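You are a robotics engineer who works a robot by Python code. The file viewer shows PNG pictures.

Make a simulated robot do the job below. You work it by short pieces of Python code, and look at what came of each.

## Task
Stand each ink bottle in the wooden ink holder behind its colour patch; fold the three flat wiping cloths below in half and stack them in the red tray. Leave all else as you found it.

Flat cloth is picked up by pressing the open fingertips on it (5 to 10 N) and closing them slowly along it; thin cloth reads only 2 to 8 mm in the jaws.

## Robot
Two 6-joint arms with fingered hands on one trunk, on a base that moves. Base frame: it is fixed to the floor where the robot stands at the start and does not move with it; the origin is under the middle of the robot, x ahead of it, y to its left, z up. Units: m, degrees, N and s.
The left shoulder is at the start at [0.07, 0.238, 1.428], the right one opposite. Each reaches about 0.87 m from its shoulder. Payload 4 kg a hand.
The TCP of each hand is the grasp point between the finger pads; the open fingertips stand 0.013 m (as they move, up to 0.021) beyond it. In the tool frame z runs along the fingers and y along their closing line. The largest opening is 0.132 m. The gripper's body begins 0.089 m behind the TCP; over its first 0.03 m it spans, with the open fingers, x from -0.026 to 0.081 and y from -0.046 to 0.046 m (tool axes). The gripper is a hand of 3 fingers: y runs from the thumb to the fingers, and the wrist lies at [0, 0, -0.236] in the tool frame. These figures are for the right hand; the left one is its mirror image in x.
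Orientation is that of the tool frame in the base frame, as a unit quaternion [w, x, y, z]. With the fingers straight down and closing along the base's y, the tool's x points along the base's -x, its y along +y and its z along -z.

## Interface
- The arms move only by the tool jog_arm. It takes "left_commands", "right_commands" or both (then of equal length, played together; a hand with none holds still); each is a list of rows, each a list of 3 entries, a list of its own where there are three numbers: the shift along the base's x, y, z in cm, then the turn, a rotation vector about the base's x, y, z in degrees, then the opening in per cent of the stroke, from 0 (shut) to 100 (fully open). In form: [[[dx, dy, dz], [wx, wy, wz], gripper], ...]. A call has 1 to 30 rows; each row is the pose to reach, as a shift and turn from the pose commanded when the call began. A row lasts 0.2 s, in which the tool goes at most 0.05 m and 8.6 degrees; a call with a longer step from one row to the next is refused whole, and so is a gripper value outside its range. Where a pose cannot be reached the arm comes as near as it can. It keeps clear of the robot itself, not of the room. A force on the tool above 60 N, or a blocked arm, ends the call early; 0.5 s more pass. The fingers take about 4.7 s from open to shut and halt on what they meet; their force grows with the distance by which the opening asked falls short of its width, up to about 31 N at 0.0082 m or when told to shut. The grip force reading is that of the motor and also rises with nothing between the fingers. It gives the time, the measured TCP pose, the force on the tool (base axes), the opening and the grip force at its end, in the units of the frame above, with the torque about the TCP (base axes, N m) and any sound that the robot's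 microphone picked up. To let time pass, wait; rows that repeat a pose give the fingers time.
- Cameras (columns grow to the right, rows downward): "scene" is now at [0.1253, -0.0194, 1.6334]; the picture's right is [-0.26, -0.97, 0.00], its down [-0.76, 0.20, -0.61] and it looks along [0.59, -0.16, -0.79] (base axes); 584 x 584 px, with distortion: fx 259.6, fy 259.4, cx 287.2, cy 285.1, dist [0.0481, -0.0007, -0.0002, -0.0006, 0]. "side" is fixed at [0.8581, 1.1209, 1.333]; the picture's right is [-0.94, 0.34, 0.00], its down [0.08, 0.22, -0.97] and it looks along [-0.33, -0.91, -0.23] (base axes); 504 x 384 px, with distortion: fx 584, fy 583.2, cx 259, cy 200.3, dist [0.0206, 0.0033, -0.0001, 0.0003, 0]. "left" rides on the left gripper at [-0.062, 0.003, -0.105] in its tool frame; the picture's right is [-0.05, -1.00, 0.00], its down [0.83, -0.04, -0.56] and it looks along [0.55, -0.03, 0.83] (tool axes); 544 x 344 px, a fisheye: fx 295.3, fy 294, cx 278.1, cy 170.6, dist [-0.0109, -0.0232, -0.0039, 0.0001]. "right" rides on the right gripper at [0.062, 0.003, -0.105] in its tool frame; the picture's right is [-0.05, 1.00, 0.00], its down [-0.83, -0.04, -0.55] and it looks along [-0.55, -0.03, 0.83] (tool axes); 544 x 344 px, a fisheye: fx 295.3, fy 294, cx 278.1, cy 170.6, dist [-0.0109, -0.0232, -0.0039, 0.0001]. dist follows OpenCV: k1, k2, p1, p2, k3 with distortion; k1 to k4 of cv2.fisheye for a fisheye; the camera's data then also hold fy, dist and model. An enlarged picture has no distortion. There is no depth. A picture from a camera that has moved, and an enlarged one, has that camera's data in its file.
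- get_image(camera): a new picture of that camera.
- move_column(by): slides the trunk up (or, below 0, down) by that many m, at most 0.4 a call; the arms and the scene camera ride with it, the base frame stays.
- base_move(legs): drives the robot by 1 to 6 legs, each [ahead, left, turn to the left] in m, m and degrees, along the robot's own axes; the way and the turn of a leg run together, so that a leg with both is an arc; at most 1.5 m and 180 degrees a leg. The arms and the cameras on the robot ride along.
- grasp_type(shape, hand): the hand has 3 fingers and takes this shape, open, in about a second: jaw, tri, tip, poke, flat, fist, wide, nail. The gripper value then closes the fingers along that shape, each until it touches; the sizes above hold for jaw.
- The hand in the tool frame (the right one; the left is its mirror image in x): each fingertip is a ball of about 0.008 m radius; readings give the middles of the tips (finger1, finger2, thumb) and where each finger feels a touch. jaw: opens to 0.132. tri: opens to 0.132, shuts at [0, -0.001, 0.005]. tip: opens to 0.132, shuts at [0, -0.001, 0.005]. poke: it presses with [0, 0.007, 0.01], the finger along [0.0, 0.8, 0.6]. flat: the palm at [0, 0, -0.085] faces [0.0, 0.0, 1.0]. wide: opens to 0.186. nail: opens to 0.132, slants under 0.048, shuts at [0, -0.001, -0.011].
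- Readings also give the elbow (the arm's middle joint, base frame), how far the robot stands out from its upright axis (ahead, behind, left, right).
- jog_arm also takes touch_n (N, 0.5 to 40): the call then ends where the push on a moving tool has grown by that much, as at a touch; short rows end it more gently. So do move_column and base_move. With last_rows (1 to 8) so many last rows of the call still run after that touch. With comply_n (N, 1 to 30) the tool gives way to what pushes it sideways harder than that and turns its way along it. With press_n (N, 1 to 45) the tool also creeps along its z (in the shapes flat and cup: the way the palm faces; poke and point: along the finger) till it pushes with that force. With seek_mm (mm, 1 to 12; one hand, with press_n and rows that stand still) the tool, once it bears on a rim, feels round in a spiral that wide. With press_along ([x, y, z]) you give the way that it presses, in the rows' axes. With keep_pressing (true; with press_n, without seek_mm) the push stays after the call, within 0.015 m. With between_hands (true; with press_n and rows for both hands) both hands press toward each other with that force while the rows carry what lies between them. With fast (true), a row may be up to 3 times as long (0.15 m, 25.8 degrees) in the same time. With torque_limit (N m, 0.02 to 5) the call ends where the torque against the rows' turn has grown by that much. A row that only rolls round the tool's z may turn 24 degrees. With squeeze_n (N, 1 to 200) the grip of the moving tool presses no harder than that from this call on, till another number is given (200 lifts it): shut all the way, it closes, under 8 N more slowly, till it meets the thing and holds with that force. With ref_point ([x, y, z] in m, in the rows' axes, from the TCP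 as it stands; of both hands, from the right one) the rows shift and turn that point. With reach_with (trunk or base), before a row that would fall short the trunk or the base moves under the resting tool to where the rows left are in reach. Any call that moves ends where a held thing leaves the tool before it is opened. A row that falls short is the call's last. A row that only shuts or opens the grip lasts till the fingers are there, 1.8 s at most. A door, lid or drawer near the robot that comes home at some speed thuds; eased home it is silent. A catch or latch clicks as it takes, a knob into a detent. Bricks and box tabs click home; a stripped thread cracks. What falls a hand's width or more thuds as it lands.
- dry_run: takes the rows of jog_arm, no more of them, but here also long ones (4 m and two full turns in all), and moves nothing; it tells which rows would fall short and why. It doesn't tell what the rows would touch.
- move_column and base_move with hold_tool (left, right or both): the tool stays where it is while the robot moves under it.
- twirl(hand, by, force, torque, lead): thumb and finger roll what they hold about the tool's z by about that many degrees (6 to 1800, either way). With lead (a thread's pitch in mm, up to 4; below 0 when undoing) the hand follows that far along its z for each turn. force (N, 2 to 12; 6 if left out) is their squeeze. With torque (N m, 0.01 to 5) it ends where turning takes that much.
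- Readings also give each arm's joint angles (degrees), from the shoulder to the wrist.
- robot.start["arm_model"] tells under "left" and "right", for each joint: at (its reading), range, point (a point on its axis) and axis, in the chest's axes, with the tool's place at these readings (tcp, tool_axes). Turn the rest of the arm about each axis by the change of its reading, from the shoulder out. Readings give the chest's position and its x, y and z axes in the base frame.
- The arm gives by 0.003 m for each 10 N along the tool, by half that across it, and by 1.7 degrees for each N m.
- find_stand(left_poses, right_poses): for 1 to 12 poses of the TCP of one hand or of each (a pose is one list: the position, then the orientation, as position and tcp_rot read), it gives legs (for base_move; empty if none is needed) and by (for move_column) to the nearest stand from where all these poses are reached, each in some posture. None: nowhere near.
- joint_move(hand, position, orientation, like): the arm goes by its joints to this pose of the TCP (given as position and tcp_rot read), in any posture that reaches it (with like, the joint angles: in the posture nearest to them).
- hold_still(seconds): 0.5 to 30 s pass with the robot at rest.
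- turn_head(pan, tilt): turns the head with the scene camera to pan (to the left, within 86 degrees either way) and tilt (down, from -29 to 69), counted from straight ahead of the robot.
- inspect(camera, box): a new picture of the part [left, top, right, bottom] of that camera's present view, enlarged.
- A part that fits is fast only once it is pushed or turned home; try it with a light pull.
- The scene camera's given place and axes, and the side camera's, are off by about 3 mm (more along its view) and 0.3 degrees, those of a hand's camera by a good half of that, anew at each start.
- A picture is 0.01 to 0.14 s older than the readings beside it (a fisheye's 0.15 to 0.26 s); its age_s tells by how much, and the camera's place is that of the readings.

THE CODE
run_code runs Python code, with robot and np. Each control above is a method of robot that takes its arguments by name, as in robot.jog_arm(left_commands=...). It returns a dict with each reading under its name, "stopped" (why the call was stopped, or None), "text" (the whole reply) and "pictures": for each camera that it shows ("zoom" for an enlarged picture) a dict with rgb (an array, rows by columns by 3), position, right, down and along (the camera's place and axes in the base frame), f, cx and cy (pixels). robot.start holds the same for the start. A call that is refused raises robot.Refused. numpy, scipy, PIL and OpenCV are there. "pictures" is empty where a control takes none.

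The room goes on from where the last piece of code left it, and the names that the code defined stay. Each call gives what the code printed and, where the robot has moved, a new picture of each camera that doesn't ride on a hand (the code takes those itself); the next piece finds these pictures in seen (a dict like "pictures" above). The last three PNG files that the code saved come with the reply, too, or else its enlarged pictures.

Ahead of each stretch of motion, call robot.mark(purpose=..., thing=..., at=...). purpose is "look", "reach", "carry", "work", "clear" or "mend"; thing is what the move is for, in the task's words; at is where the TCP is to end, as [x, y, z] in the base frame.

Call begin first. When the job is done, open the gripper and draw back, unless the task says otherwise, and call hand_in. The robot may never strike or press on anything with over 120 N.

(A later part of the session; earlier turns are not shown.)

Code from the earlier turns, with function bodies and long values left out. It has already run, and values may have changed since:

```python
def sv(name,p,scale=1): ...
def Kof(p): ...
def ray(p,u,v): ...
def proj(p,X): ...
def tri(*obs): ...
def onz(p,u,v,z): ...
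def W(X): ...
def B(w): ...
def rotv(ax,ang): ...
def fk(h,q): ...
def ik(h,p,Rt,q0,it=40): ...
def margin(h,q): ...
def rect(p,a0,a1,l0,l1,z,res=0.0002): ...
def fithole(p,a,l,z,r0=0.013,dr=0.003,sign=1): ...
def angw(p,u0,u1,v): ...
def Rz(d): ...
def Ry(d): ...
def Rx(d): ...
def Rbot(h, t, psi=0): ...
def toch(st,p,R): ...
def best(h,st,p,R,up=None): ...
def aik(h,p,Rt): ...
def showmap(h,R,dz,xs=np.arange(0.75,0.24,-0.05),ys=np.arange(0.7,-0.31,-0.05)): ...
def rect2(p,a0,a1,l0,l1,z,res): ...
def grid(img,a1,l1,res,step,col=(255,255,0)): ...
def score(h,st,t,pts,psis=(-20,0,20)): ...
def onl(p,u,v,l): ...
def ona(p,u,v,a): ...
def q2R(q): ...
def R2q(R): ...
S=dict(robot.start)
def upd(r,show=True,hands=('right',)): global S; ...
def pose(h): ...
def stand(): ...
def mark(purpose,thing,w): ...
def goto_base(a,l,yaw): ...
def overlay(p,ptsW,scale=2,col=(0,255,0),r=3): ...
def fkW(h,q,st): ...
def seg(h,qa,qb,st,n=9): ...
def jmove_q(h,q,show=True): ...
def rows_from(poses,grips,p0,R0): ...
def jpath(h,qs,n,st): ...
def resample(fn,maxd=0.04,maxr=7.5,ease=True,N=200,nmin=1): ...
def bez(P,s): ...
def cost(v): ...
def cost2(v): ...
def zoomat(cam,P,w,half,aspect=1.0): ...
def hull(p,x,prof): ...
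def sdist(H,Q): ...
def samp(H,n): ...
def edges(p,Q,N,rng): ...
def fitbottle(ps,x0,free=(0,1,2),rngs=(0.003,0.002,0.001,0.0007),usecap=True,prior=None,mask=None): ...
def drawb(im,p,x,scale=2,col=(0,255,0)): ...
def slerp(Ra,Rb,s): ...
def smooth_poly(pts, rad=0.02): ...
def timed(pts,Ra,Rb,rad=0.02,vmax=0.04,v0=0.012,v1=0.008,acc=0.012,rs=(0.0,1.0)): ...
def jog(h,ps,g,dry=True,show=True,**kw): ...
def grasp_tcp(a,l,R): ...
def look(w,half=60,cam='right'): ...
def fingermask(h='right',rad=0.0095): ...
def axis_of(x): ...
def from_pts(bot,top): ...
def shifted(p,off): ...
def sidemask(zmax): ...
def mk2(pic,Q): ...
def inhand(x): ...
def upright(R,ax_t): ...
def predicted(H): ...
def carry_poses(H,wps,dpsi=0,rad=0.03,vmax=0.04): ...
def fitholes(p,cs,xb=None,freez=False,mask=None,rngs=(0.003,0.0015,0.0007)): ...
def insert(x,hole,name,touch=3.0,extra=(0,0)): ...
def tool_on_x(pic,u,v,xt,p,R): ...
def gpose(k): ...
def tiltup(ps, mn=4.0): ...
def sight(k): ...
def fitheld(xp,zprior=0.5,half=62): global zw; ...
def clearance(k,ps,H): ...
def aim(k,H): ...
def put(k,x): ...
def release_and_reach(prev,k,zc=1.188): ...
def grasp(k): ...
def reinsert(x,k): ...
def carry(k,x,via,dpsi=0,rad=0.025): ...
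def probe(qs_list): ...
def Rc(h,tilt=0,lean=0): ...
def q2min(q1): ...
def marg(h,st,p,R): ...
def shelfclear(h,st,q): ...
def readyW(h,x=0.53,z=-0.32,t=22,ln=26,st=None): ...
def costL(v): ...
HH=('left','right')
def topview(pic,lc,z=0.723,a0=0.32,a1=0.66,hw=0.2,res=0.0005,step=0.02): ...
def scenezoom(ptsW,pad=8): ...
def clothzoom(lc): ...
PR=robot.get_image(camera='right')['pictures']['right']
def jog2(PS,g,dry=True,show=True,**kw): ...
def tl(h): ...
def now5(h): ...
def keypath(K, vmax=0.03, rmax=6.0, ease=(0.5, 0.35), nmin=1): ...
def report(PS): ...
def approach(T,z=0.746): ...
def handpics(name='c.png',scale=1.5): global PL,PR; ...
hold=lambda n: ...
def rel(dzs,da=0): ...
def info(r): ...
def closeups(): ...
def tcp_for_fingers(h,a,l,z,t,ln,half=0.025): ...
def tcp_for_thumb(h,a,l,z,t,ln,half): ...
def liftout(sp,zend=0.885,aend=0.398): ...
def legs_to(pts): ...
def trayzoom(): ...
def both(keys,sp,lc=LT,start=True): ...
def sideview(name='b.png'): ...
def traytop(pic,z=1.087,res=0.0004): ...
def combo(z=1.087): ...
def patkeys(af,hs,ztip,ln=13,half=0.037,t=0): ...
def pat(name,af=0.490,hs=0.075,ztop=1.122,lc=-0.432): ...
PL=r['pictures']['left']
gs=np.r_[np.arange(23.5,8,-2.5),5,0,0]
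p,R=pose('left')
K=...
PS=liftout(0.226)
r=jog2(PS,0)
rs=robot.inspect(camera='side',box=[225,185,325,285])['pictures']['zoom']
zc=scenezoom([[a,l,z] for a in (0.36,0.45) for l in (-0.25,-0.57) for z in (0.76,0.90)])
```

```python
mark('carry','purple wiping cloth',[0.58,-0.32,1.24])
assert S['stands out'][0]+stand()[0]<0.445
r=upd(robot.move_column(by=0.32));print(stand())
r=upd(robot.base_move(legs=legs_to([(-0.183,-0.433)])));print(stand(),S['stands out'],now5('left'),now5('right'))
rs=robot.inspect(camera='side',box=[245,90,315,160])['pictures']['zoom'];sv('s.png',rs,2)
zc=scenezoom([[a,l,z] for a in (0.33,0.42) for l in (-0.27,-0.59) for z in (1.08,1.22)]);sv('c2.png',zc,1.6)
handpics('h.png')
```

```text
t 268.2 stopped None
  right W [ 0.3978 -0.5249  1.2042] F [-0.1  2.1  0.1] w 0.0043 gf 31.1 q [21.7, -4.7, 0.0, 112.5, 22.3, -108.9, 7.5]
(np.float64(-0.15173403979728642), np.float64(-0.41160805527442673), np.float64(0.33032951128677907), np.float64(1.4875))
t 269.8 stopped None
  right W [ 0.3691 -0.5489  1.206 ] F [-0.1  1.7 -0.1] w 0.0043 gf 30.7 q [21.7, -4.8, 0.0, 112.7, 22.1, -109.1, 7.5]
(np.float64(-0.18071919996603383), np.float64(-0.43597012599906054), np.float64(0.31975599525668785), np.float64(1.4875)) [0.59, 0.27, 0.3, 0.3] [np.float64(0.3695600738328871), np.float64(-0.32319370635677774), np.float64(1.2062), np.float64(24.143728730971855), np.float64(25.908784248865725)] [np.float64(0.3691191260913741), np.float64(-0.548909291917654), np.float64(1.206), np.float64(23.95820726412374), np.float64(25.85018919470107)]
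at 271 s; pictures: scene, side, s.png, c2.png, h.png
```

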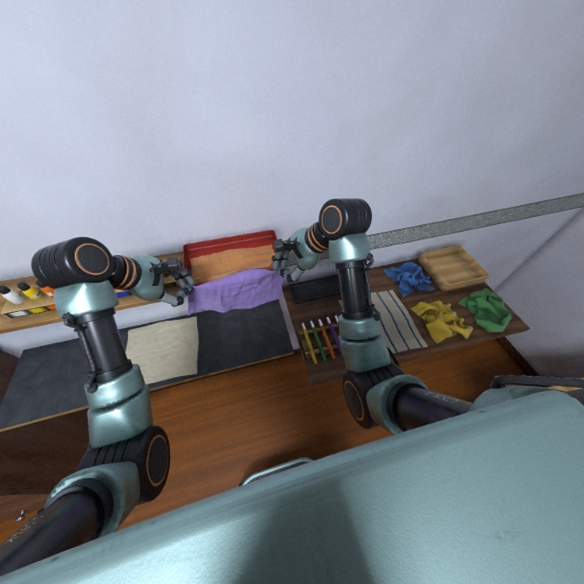

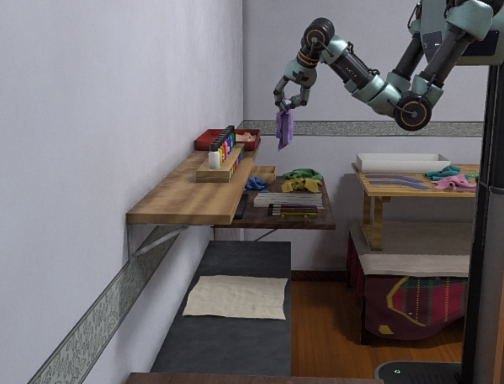

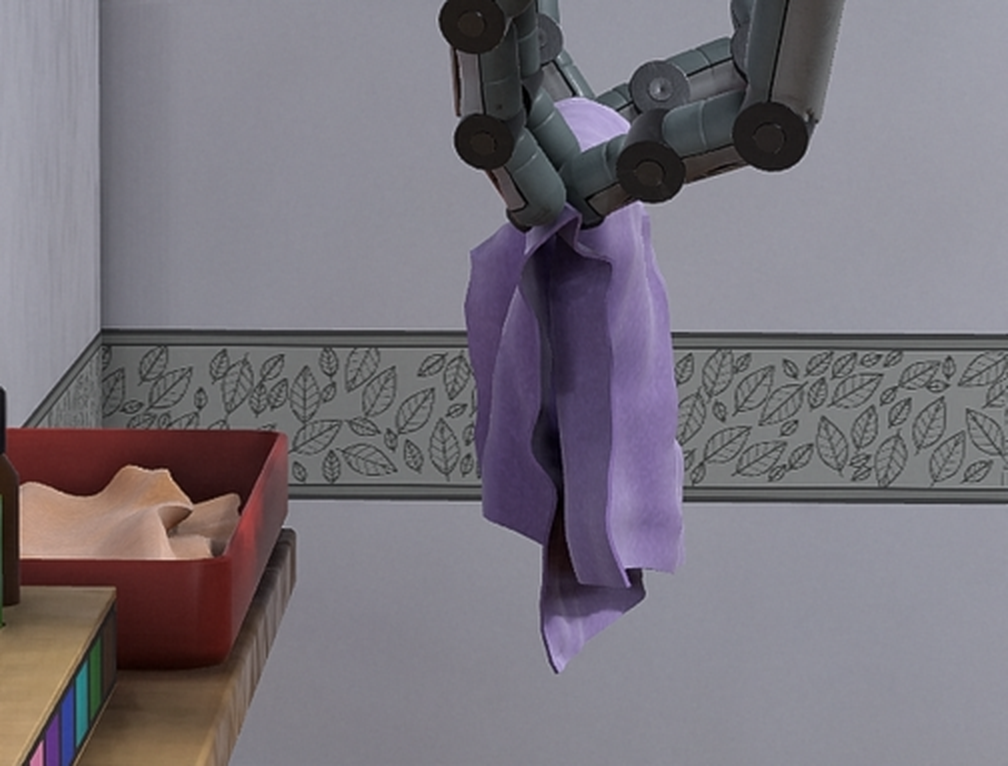

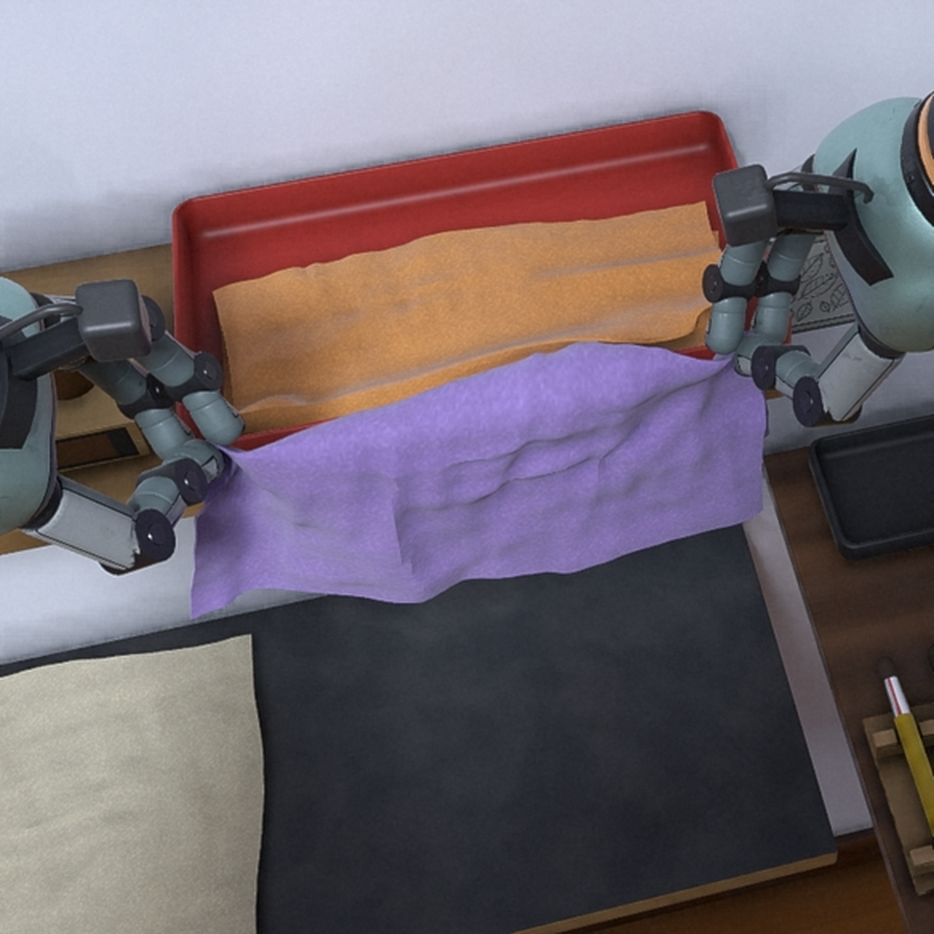

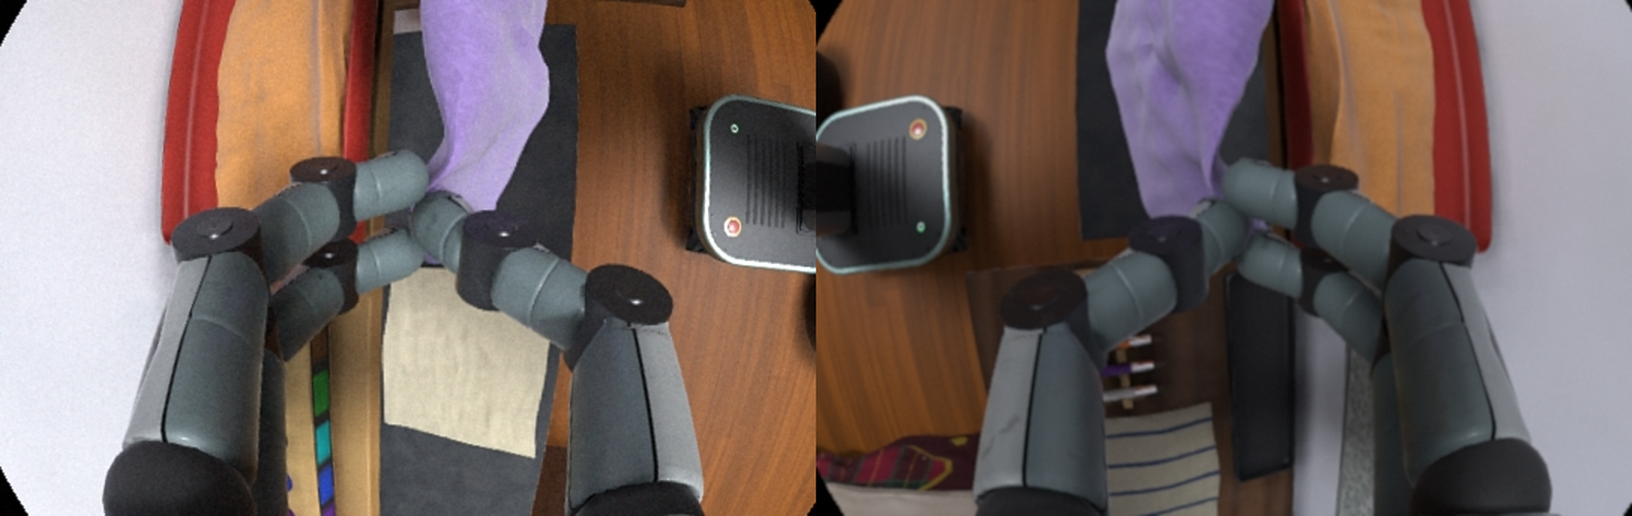

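```python
PS=keypath(both([(0.41,1.246,27,22),(0.50,1.256,31,11),(0.590,1.246,38,0)],0.222,lc=-0.436),vmax=0.026,rmax=5);report(PS)
mark('carry','purple wiping cloth',PS['left'][-1][0])
r=jog2(PS,0);info(r)
SZ=robot.inspect(camera='side',box=[180,70,270,160])['pictures']['zoom'];sv('s.png',SZ,2)
ZC=scenezoom([[a,l,z] for a in (0.52,0.63) for l in (-0.27,-0.60) for z in (1.08,1.26)]);sv('c2.png',ZC,1.6)
handpics('h.png')
```

```text
left margin [6, 5, 6, 5, 5, 5, 5, 5, 6, 7, 7] shelf mm [118, 127, 129, 129, 131, 133, 133, 131, 128, 125, 123]
right margin [6, 5, 6, 7, 7, 6, 6, 7, 7, 8, 8] shelf mm [118, 127, 129, 129, 131, 133, 133, 131, 128, 125, 123]
t 273.2 stopped None
  left W [ 0.593  -0.3235  1.2442] F [ 0.4 -2.2  0.1] w 0.0077 gf 30.8 q [51.8, -15.6, 0.0, 63.8, -15.2, -78.3, 6.5]
  right W [ 0.5932 -0.544   1.2451] F [-0.2  2.3  0.5] w 0.0041 gf 31.0 q [51.6, -14.8, 0.0, 64.7, -14.9, -79.1, 6.7]
    left err mm [ 3.   1.5 -1.8] deg [-0.1 -0.  -0.1] rows 11
    right err mm [ 3.2  3.  -0.9] deg [ 0.   0.3 -0. ] rows 11
['left_fingertips: [[-0.0121, 0.0073, 0.0033], [0.012, 0.0058, 0.0034], [-0.0001, -0.0048, -0.0002]]', 'right_fingertips: [[0.0119, 0.0042, 0.0035], [-0.0128, 0.0067, 0.0036], [0.0001, -0.0042, 0.0015]]']
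at 274 s; pictures: scene, side, s.png, c2.png, h.png
```

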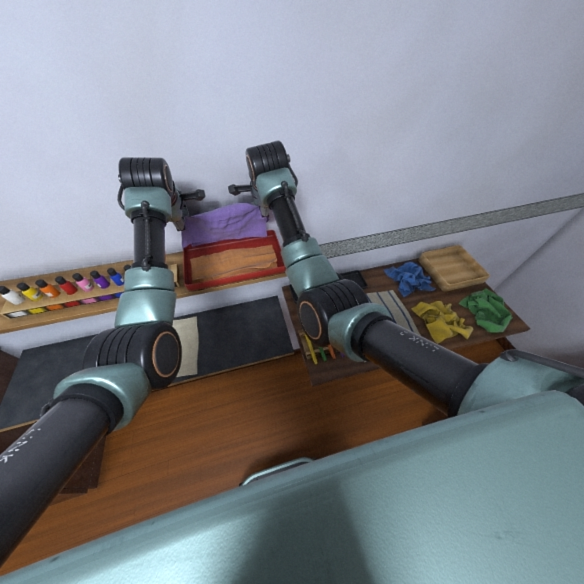

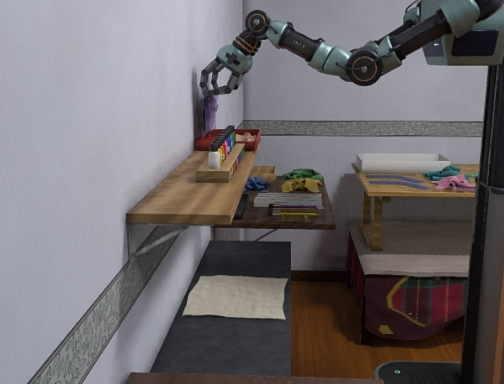

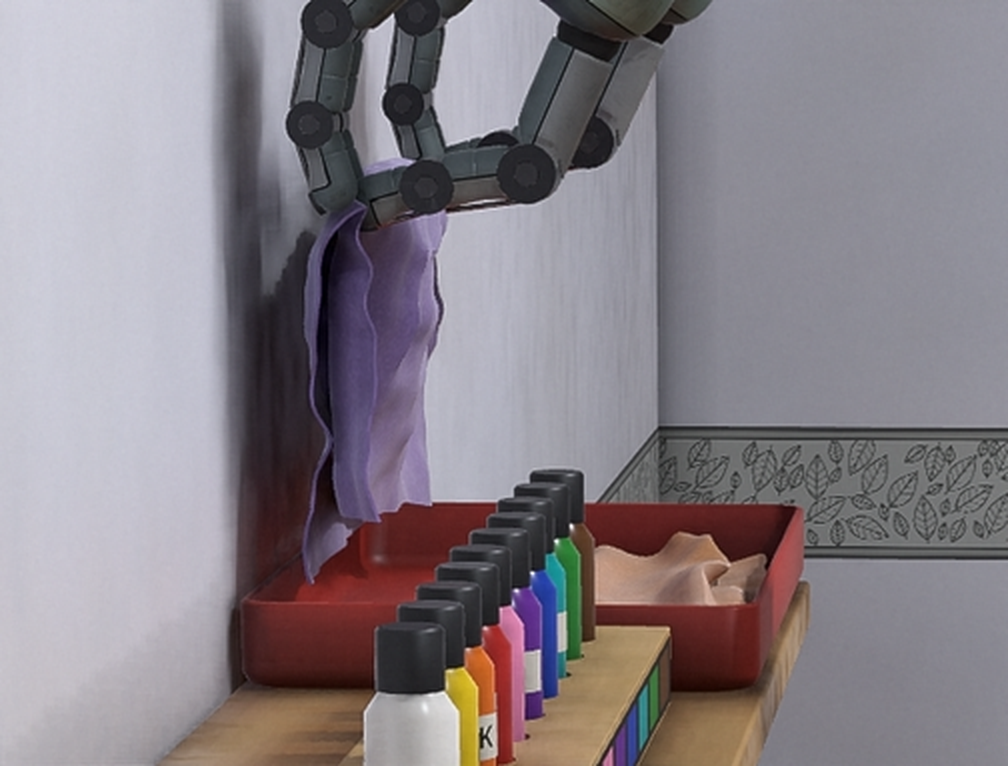

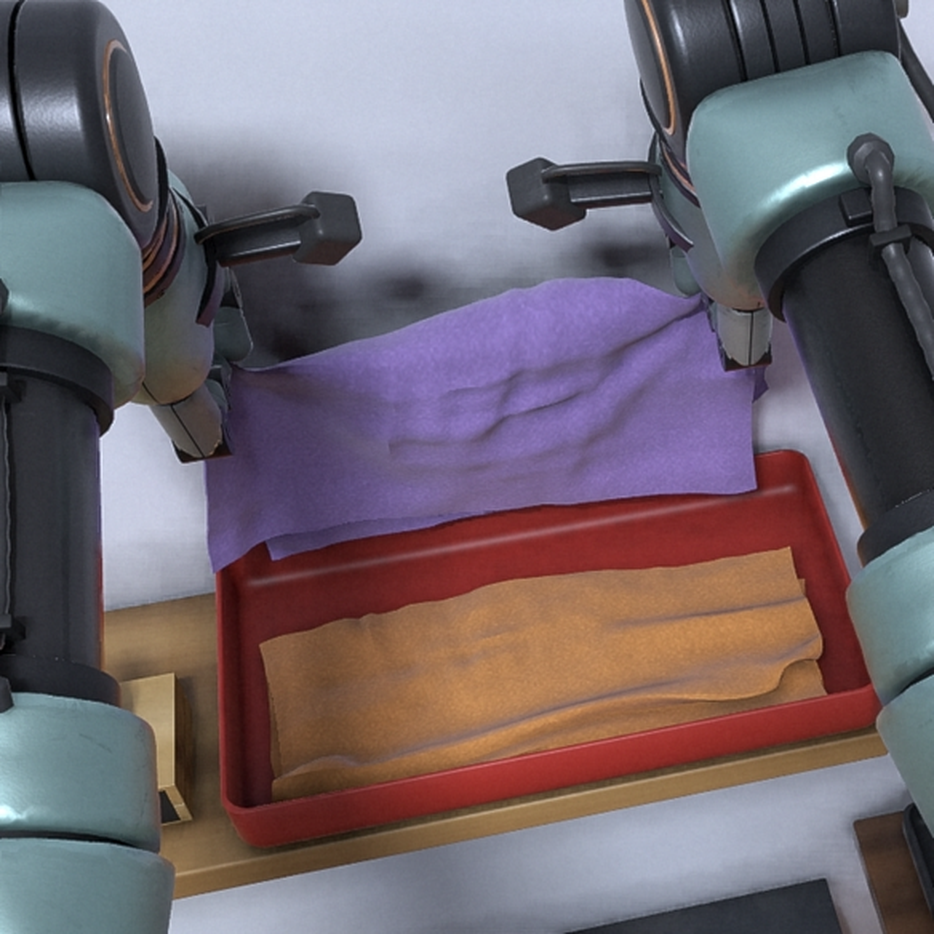

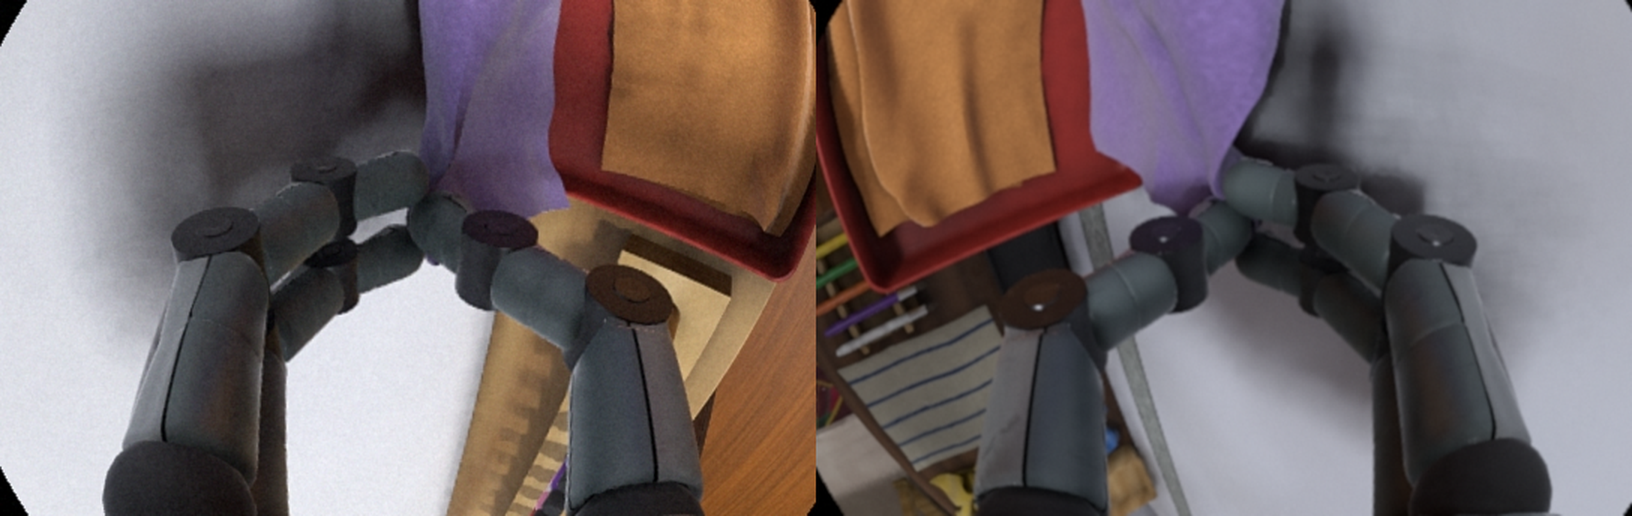

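```python
for nm,s,c in [('L robot',(380,521),(217,571)),('L wall',(311,583),(272,560)),('R robot',(430,505),(755,490))]:
    try: print(nm,tri([(SZ,s[0]/2,s[1]/2),(ZC,c[0]/1.6,c[1]/1.6)]))
    except Exception as e: print(e)
print('finger knuckle',onl(SZ,286/2,122/2,-0.3115),'tip',onl(SZ,308/2,195/2,-0.3115),'thumb',onl(SZ,372/2,230/2,-0.3235),onl(SZ,428/2,212/2,-0.3235),onl(SZ,525/2,203/2,-0.3235))
```

```text
not enough values to unpack (expected 3, got 2)
not enough values to unpack (expected 3, got 2)
not enough values to unpack (expected 3, got 2)
finger knuckle [ 0.6121 -0.3115  1.27  ] tip [ 0.6052 -0.3115  1.246 ] thumb [ 0.5856 -0.3235  1.2338] [ 0.5664 -0.3235  1.2398] [ 0.5336 -0.3235  1.2429]
at 274 s; pictures: none, as the robot has not moved
```

```python
for nm,s,c in [('L robot',(380,521),(217,571)),('L wall',(311,583),(272,560)),('R robot',(430,505),(755,490))]:
    X,e=tri((SZ,s[0]/2,s[1]/2),(ZC,c[0]/1.6,c[1]/1.6));print(nm,W(X).round(4),e)
print('tray rim L',W(tri((SZ,243/2,600/2),(ZC,216/1.6,560/1.6))[0]).round(4))
```

```text
L robot [ 0.5802 -0.2937  1.1385] [0.0007, 0.0007]
L wall [ 0.6072 -0.3132  1.1152] [0.0003, 0.0003]
R robot [ 0.5966 -0.5511  1.1155] [0.0003, 0.0003]
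tray rim L [ 0.624  -0.2848  1.1107]
at 274 s; pictures: none, as the robot has not moved
```

```python
keys=[(0.600,1.230,38,0),(0.603,1.213,38,0),(0.600,1.198,38,0),(0.590,1.186,37,1),(0.570,1.169,34,3),(0.543,1.150,29,6),(0.515,1.135,24,10),(0.489,1.127,20,13)]
PS=keypath(both(keys,0.220,lc=-0.438),vmax=0.011,rmax=4);report(PS)
mark('carry','purple wiping cloth',PS['left'][-1][0])
r=jog2(PS,0);info(r)
SZ=robot.inspect(camera='side',box=[185,95,275,165])['pictures']['zoom'];sv('s.png',SZ,2)
ZC=trayzoom();sv('c2.png',ZC,1.6)
handpics('h.png')
```

```text
left margin [6, 7, 7, 7, 6, 5, 4, 4, 4, 4, 4, 4, 5, 6, 6, 6, 7, 7] shelf mm [117, 108, 97, 86, 75, 66, 59, 51, 45, 38, 32, 26, 20, 15, 11, 7, 5, 4]
right margin [8, 9, 9, 9, 9, 8, 7, 7, 7, 7, 7, 8, 8, 9, 9, 10, 10, 10] shelf mm [118, 108, 97, 86, 75, 66, 59, 51, 45, 38, 32, 26, 20, 15, 11, 7, 5, 4]
t 278.1 stopped None
  left W [ 0.4889 -0.3274  1.1275] F [ 0.3 -1.3  0.1] w 0.0077 gf 30.5 q [37.6, -10.8, 0.0, 74.0, 2.9, -91.4, 3.1]
  right W [ 0.4891 -0.5487  1.127 ] F [-0.1  1.2  0.3] w 0.0041 gf 31.0 q [36.6, -8.8, 0.0, 75.8, 4.5, -91.7, 3.0]
    left err mm [-0.1  0.6  0.5] deg [-0.1  0.4  0.1] rows 18
    right err mm [ 0.1 -0.7  0. ] deg [ 0.  -0.1 -0. ] rows 18
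['left_fingertips: [[-0.0121, 0.0073, 0.0033], [0.012, 0.0058, 0.0034], [-0.0001, -0.0048, -0.0002]]', 'right_fingertips: [[0.0119, 0.0042, 0.0035], [-0.0128, 0.0067, 0.0036], [0.0001, -0.0042, 0.0015]]']
at 278 s; pictures: scene, side, s.png, c2.png, h.png
```

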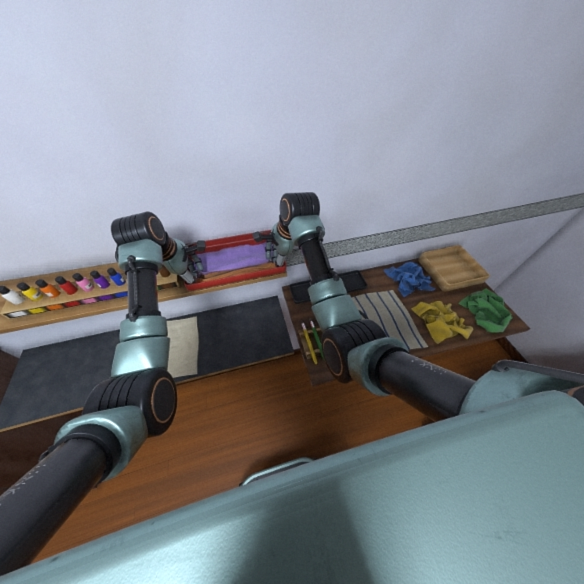

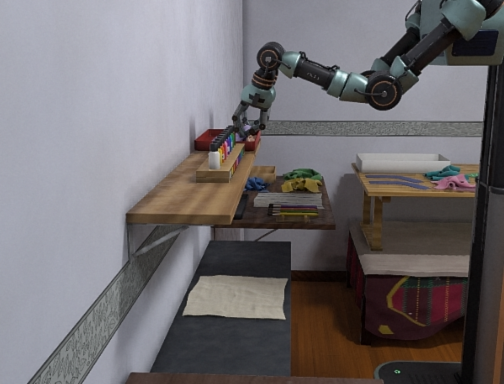

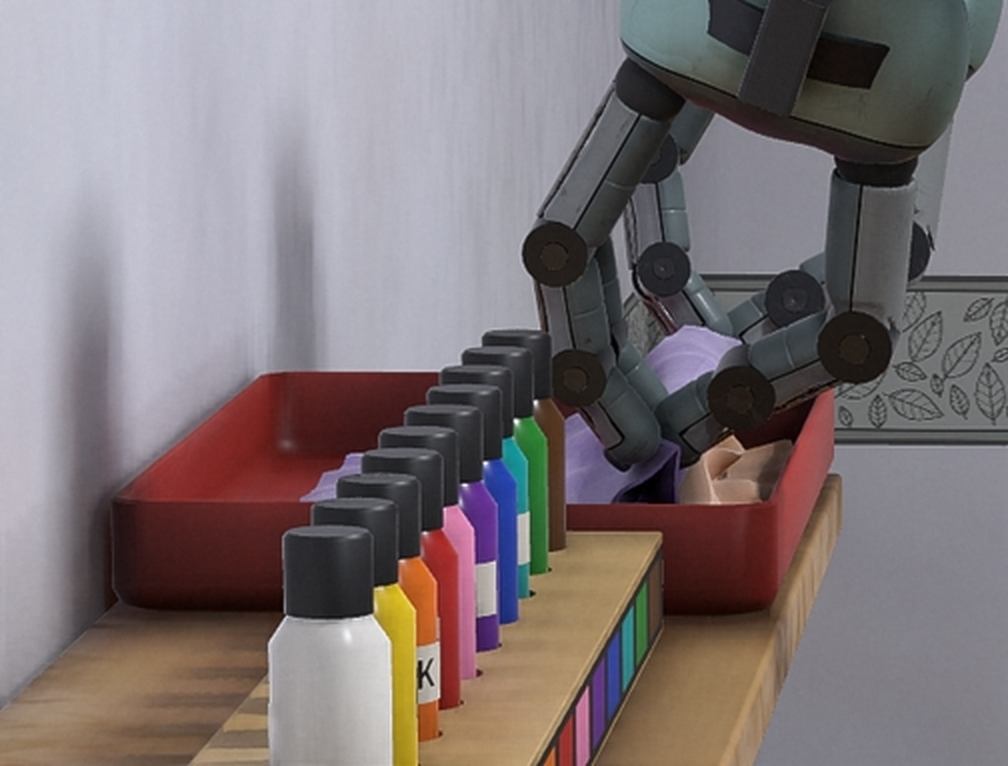

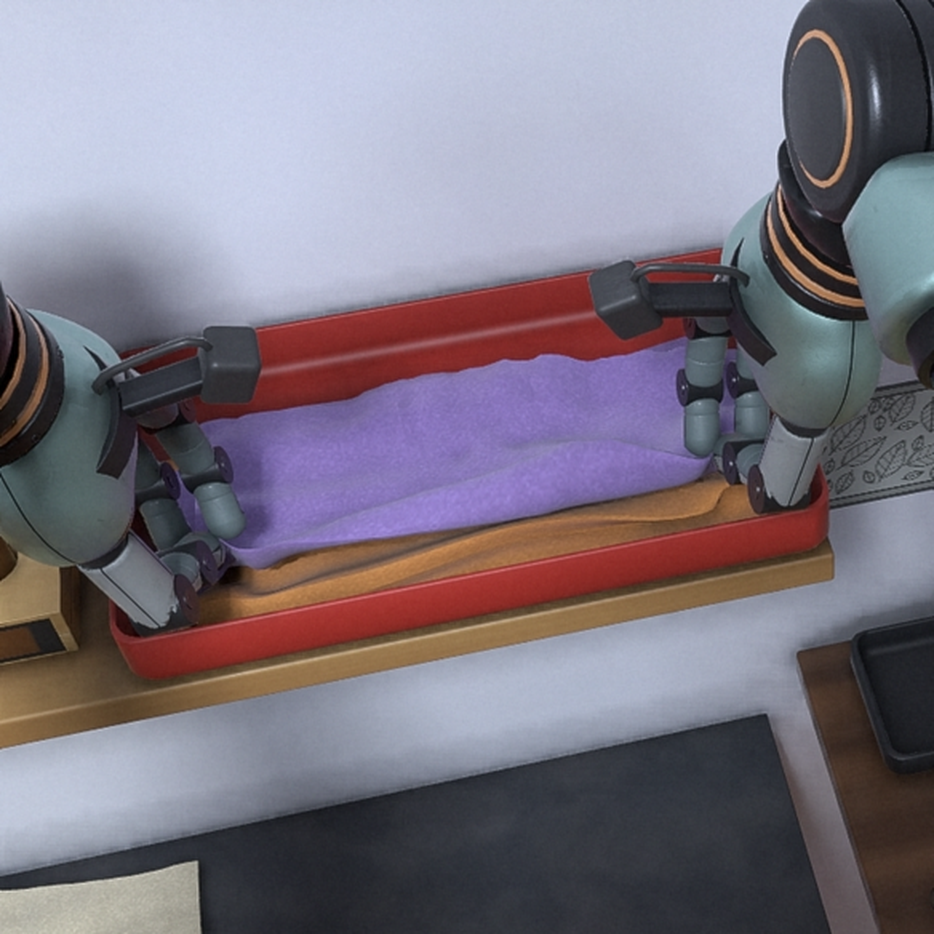

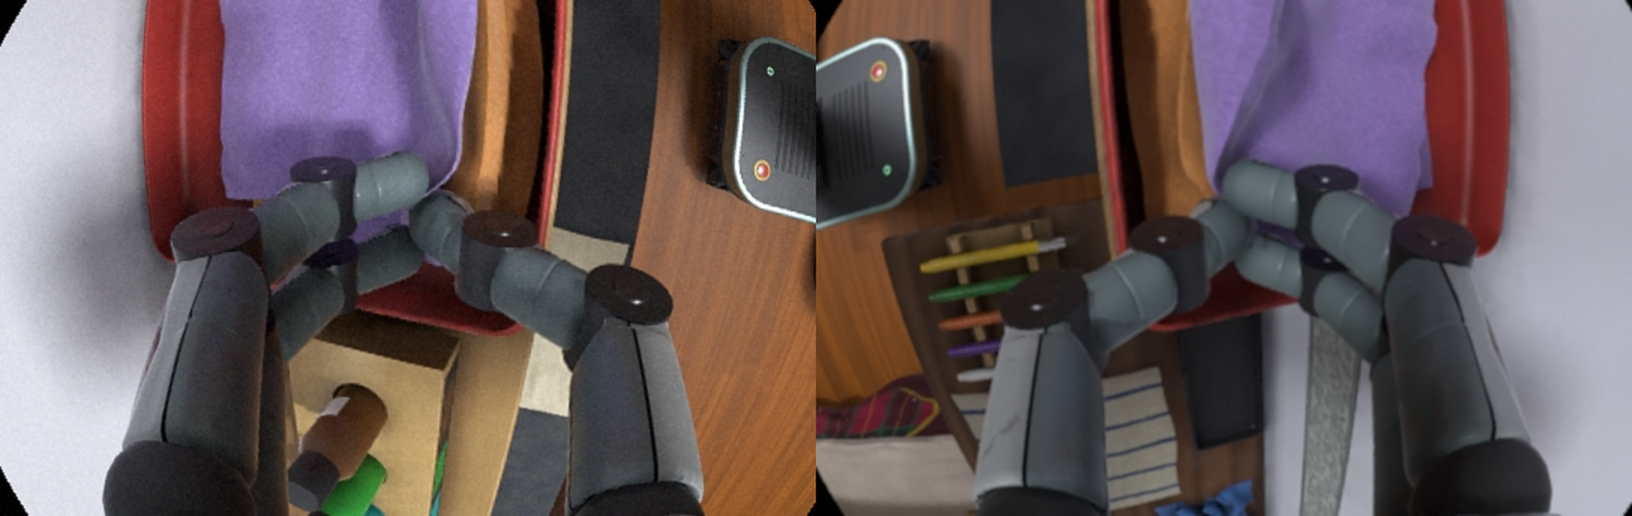

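```python
sv('c.png',np.hstack([traytop(ZC,1.09),combo(1.09)]),1.0)
zl=robot.inspect(camera='left',box=[100,60,340,200])['pictures']['zoom']
zr=robot.inspect(camera='right',box=[230,60,470,200])['pictures']['zoom']
sv('hz.png',np.hstack([zl['rgb'],zr['rgb']]),1.5)
s2=robot.inspect(camera='side',box=[228,115,268,150])['pictures']['zoom'];sv('s.png',s2,2)
```

```text
at 278 s; pictures: c.png, hz.png, s.png
```

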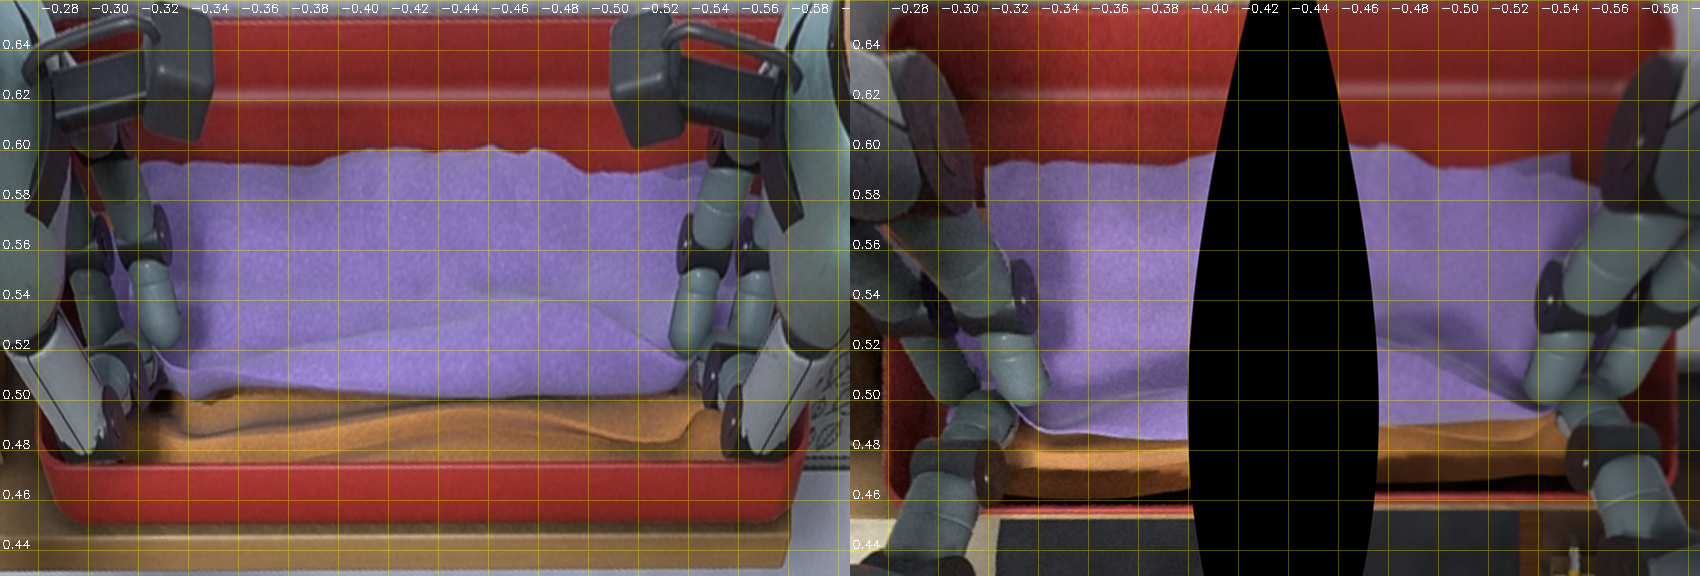

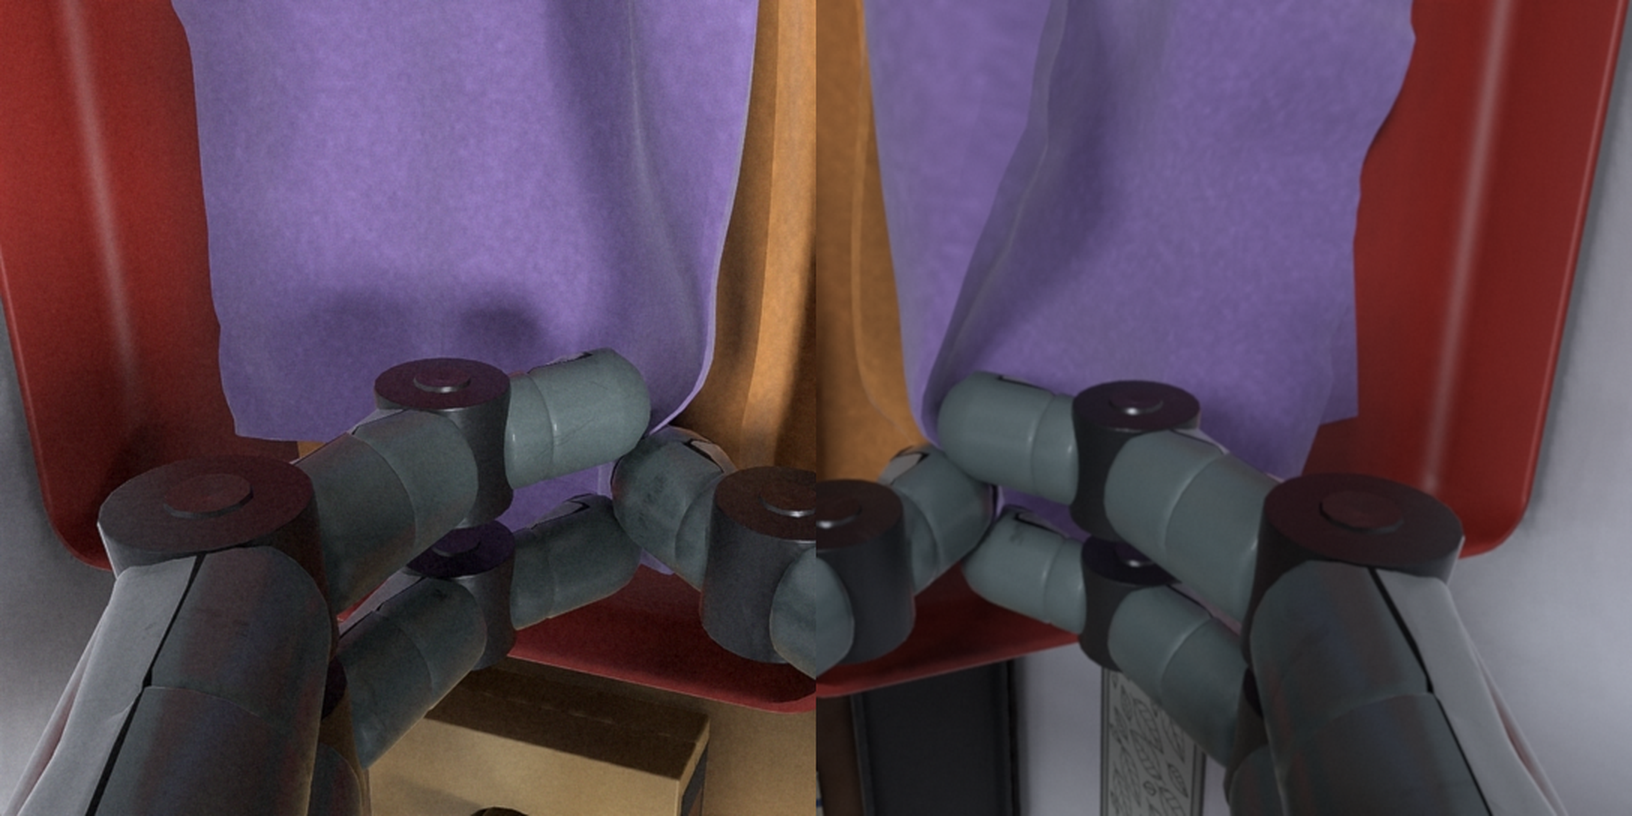

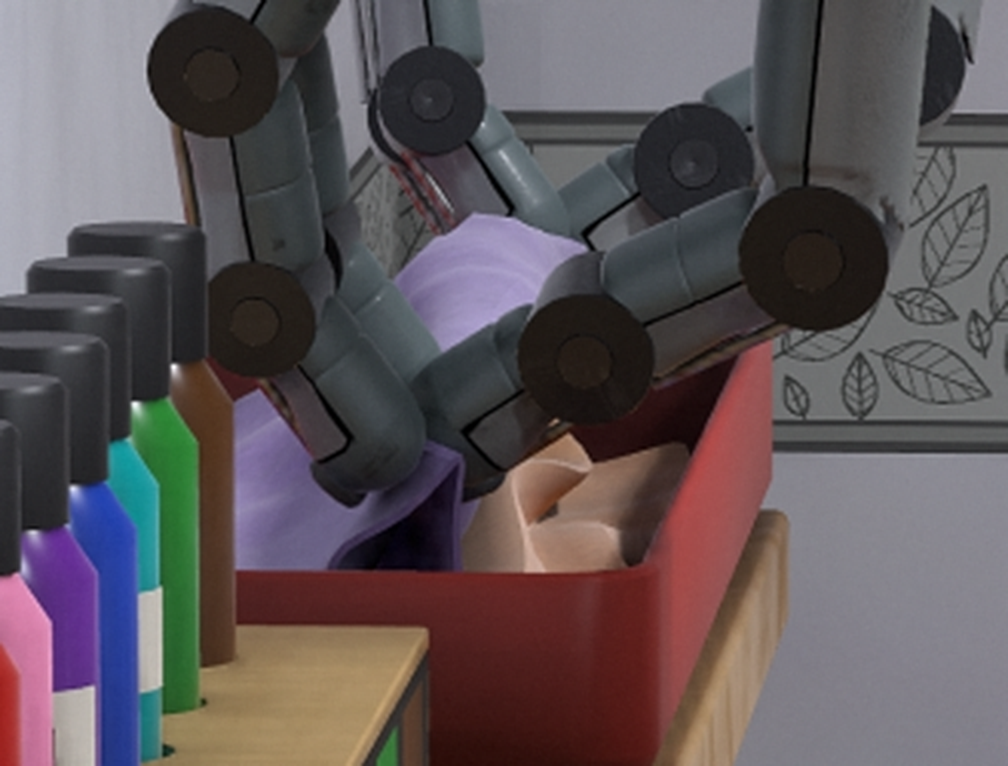

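```python
PS=keypath(both([(0.478,1.1295,20,15)],0.221,lc=-0.438),vmax=0.006,rmax=3,nmin=3);report(PS)
n1=len(PS['left'])
for h in HH:
    p,R=PS[h][-1];PS[h]+= [(p+[0,0,0.0007*(i+1)],R) for i in range(4)]
g=[0]*n1+[7,11,14,15]
mark('carry','purple wiping cloth',PS['left'][-1][0])
r=jog2(PS,g);info(r)
s2=robot.inspect(camera='side',box=[228,115,268,150])['pictures']['zoom'];sv('s.png',s2,2)
ZC=trayzoom();sv('c2.png',ZC,1.6)
handpics('h.png')
```

```text
left margin [7, 7, 7, 7] shelf mm [5, 5, 6, 6]
right margin [11, 11, 11, 11] shelf mm [4, 5, 6, 6]
t 281.4 stopped None
  left W [ 0.4778 -0.3276  1.1318] F [ 0.4 -0.7  0.4] w 0.0185 gf 0.0 q [35.3, -10.4, 0.0, 78.4, 4.8, -93.0, 2.8]
  right W [ 0.4769 -0.5493  1.1329] F [-0.3  0.3  0.3] w 0.0178 gf 0.1 q [34.9, -8.3, 0.0, 79.8, 6.5, -94.1, 2.7]
    left err mm [-0.2 -0.1 -0.5] deg [ 0.1 -0.1  0.3] rows 8
    right err mm [-1.1 -0.8  0.6] deg [-0.4  0.   0.1] rows 8
['left_fingertips: [[-0.012, 0.018, 0.0056], [0.012, 0.0178, 0.0049], [0.0001, -0.0195, 0.0038]]', 'right_fingertips: [[0.0119, 0.0178, 0.0054], [-0.0119, 0.0183, 0.0052], [0.0002, -0.0175, 0.005]]']
at 282 s; pictures: scene, side, s.png, c2.png, h.png
```

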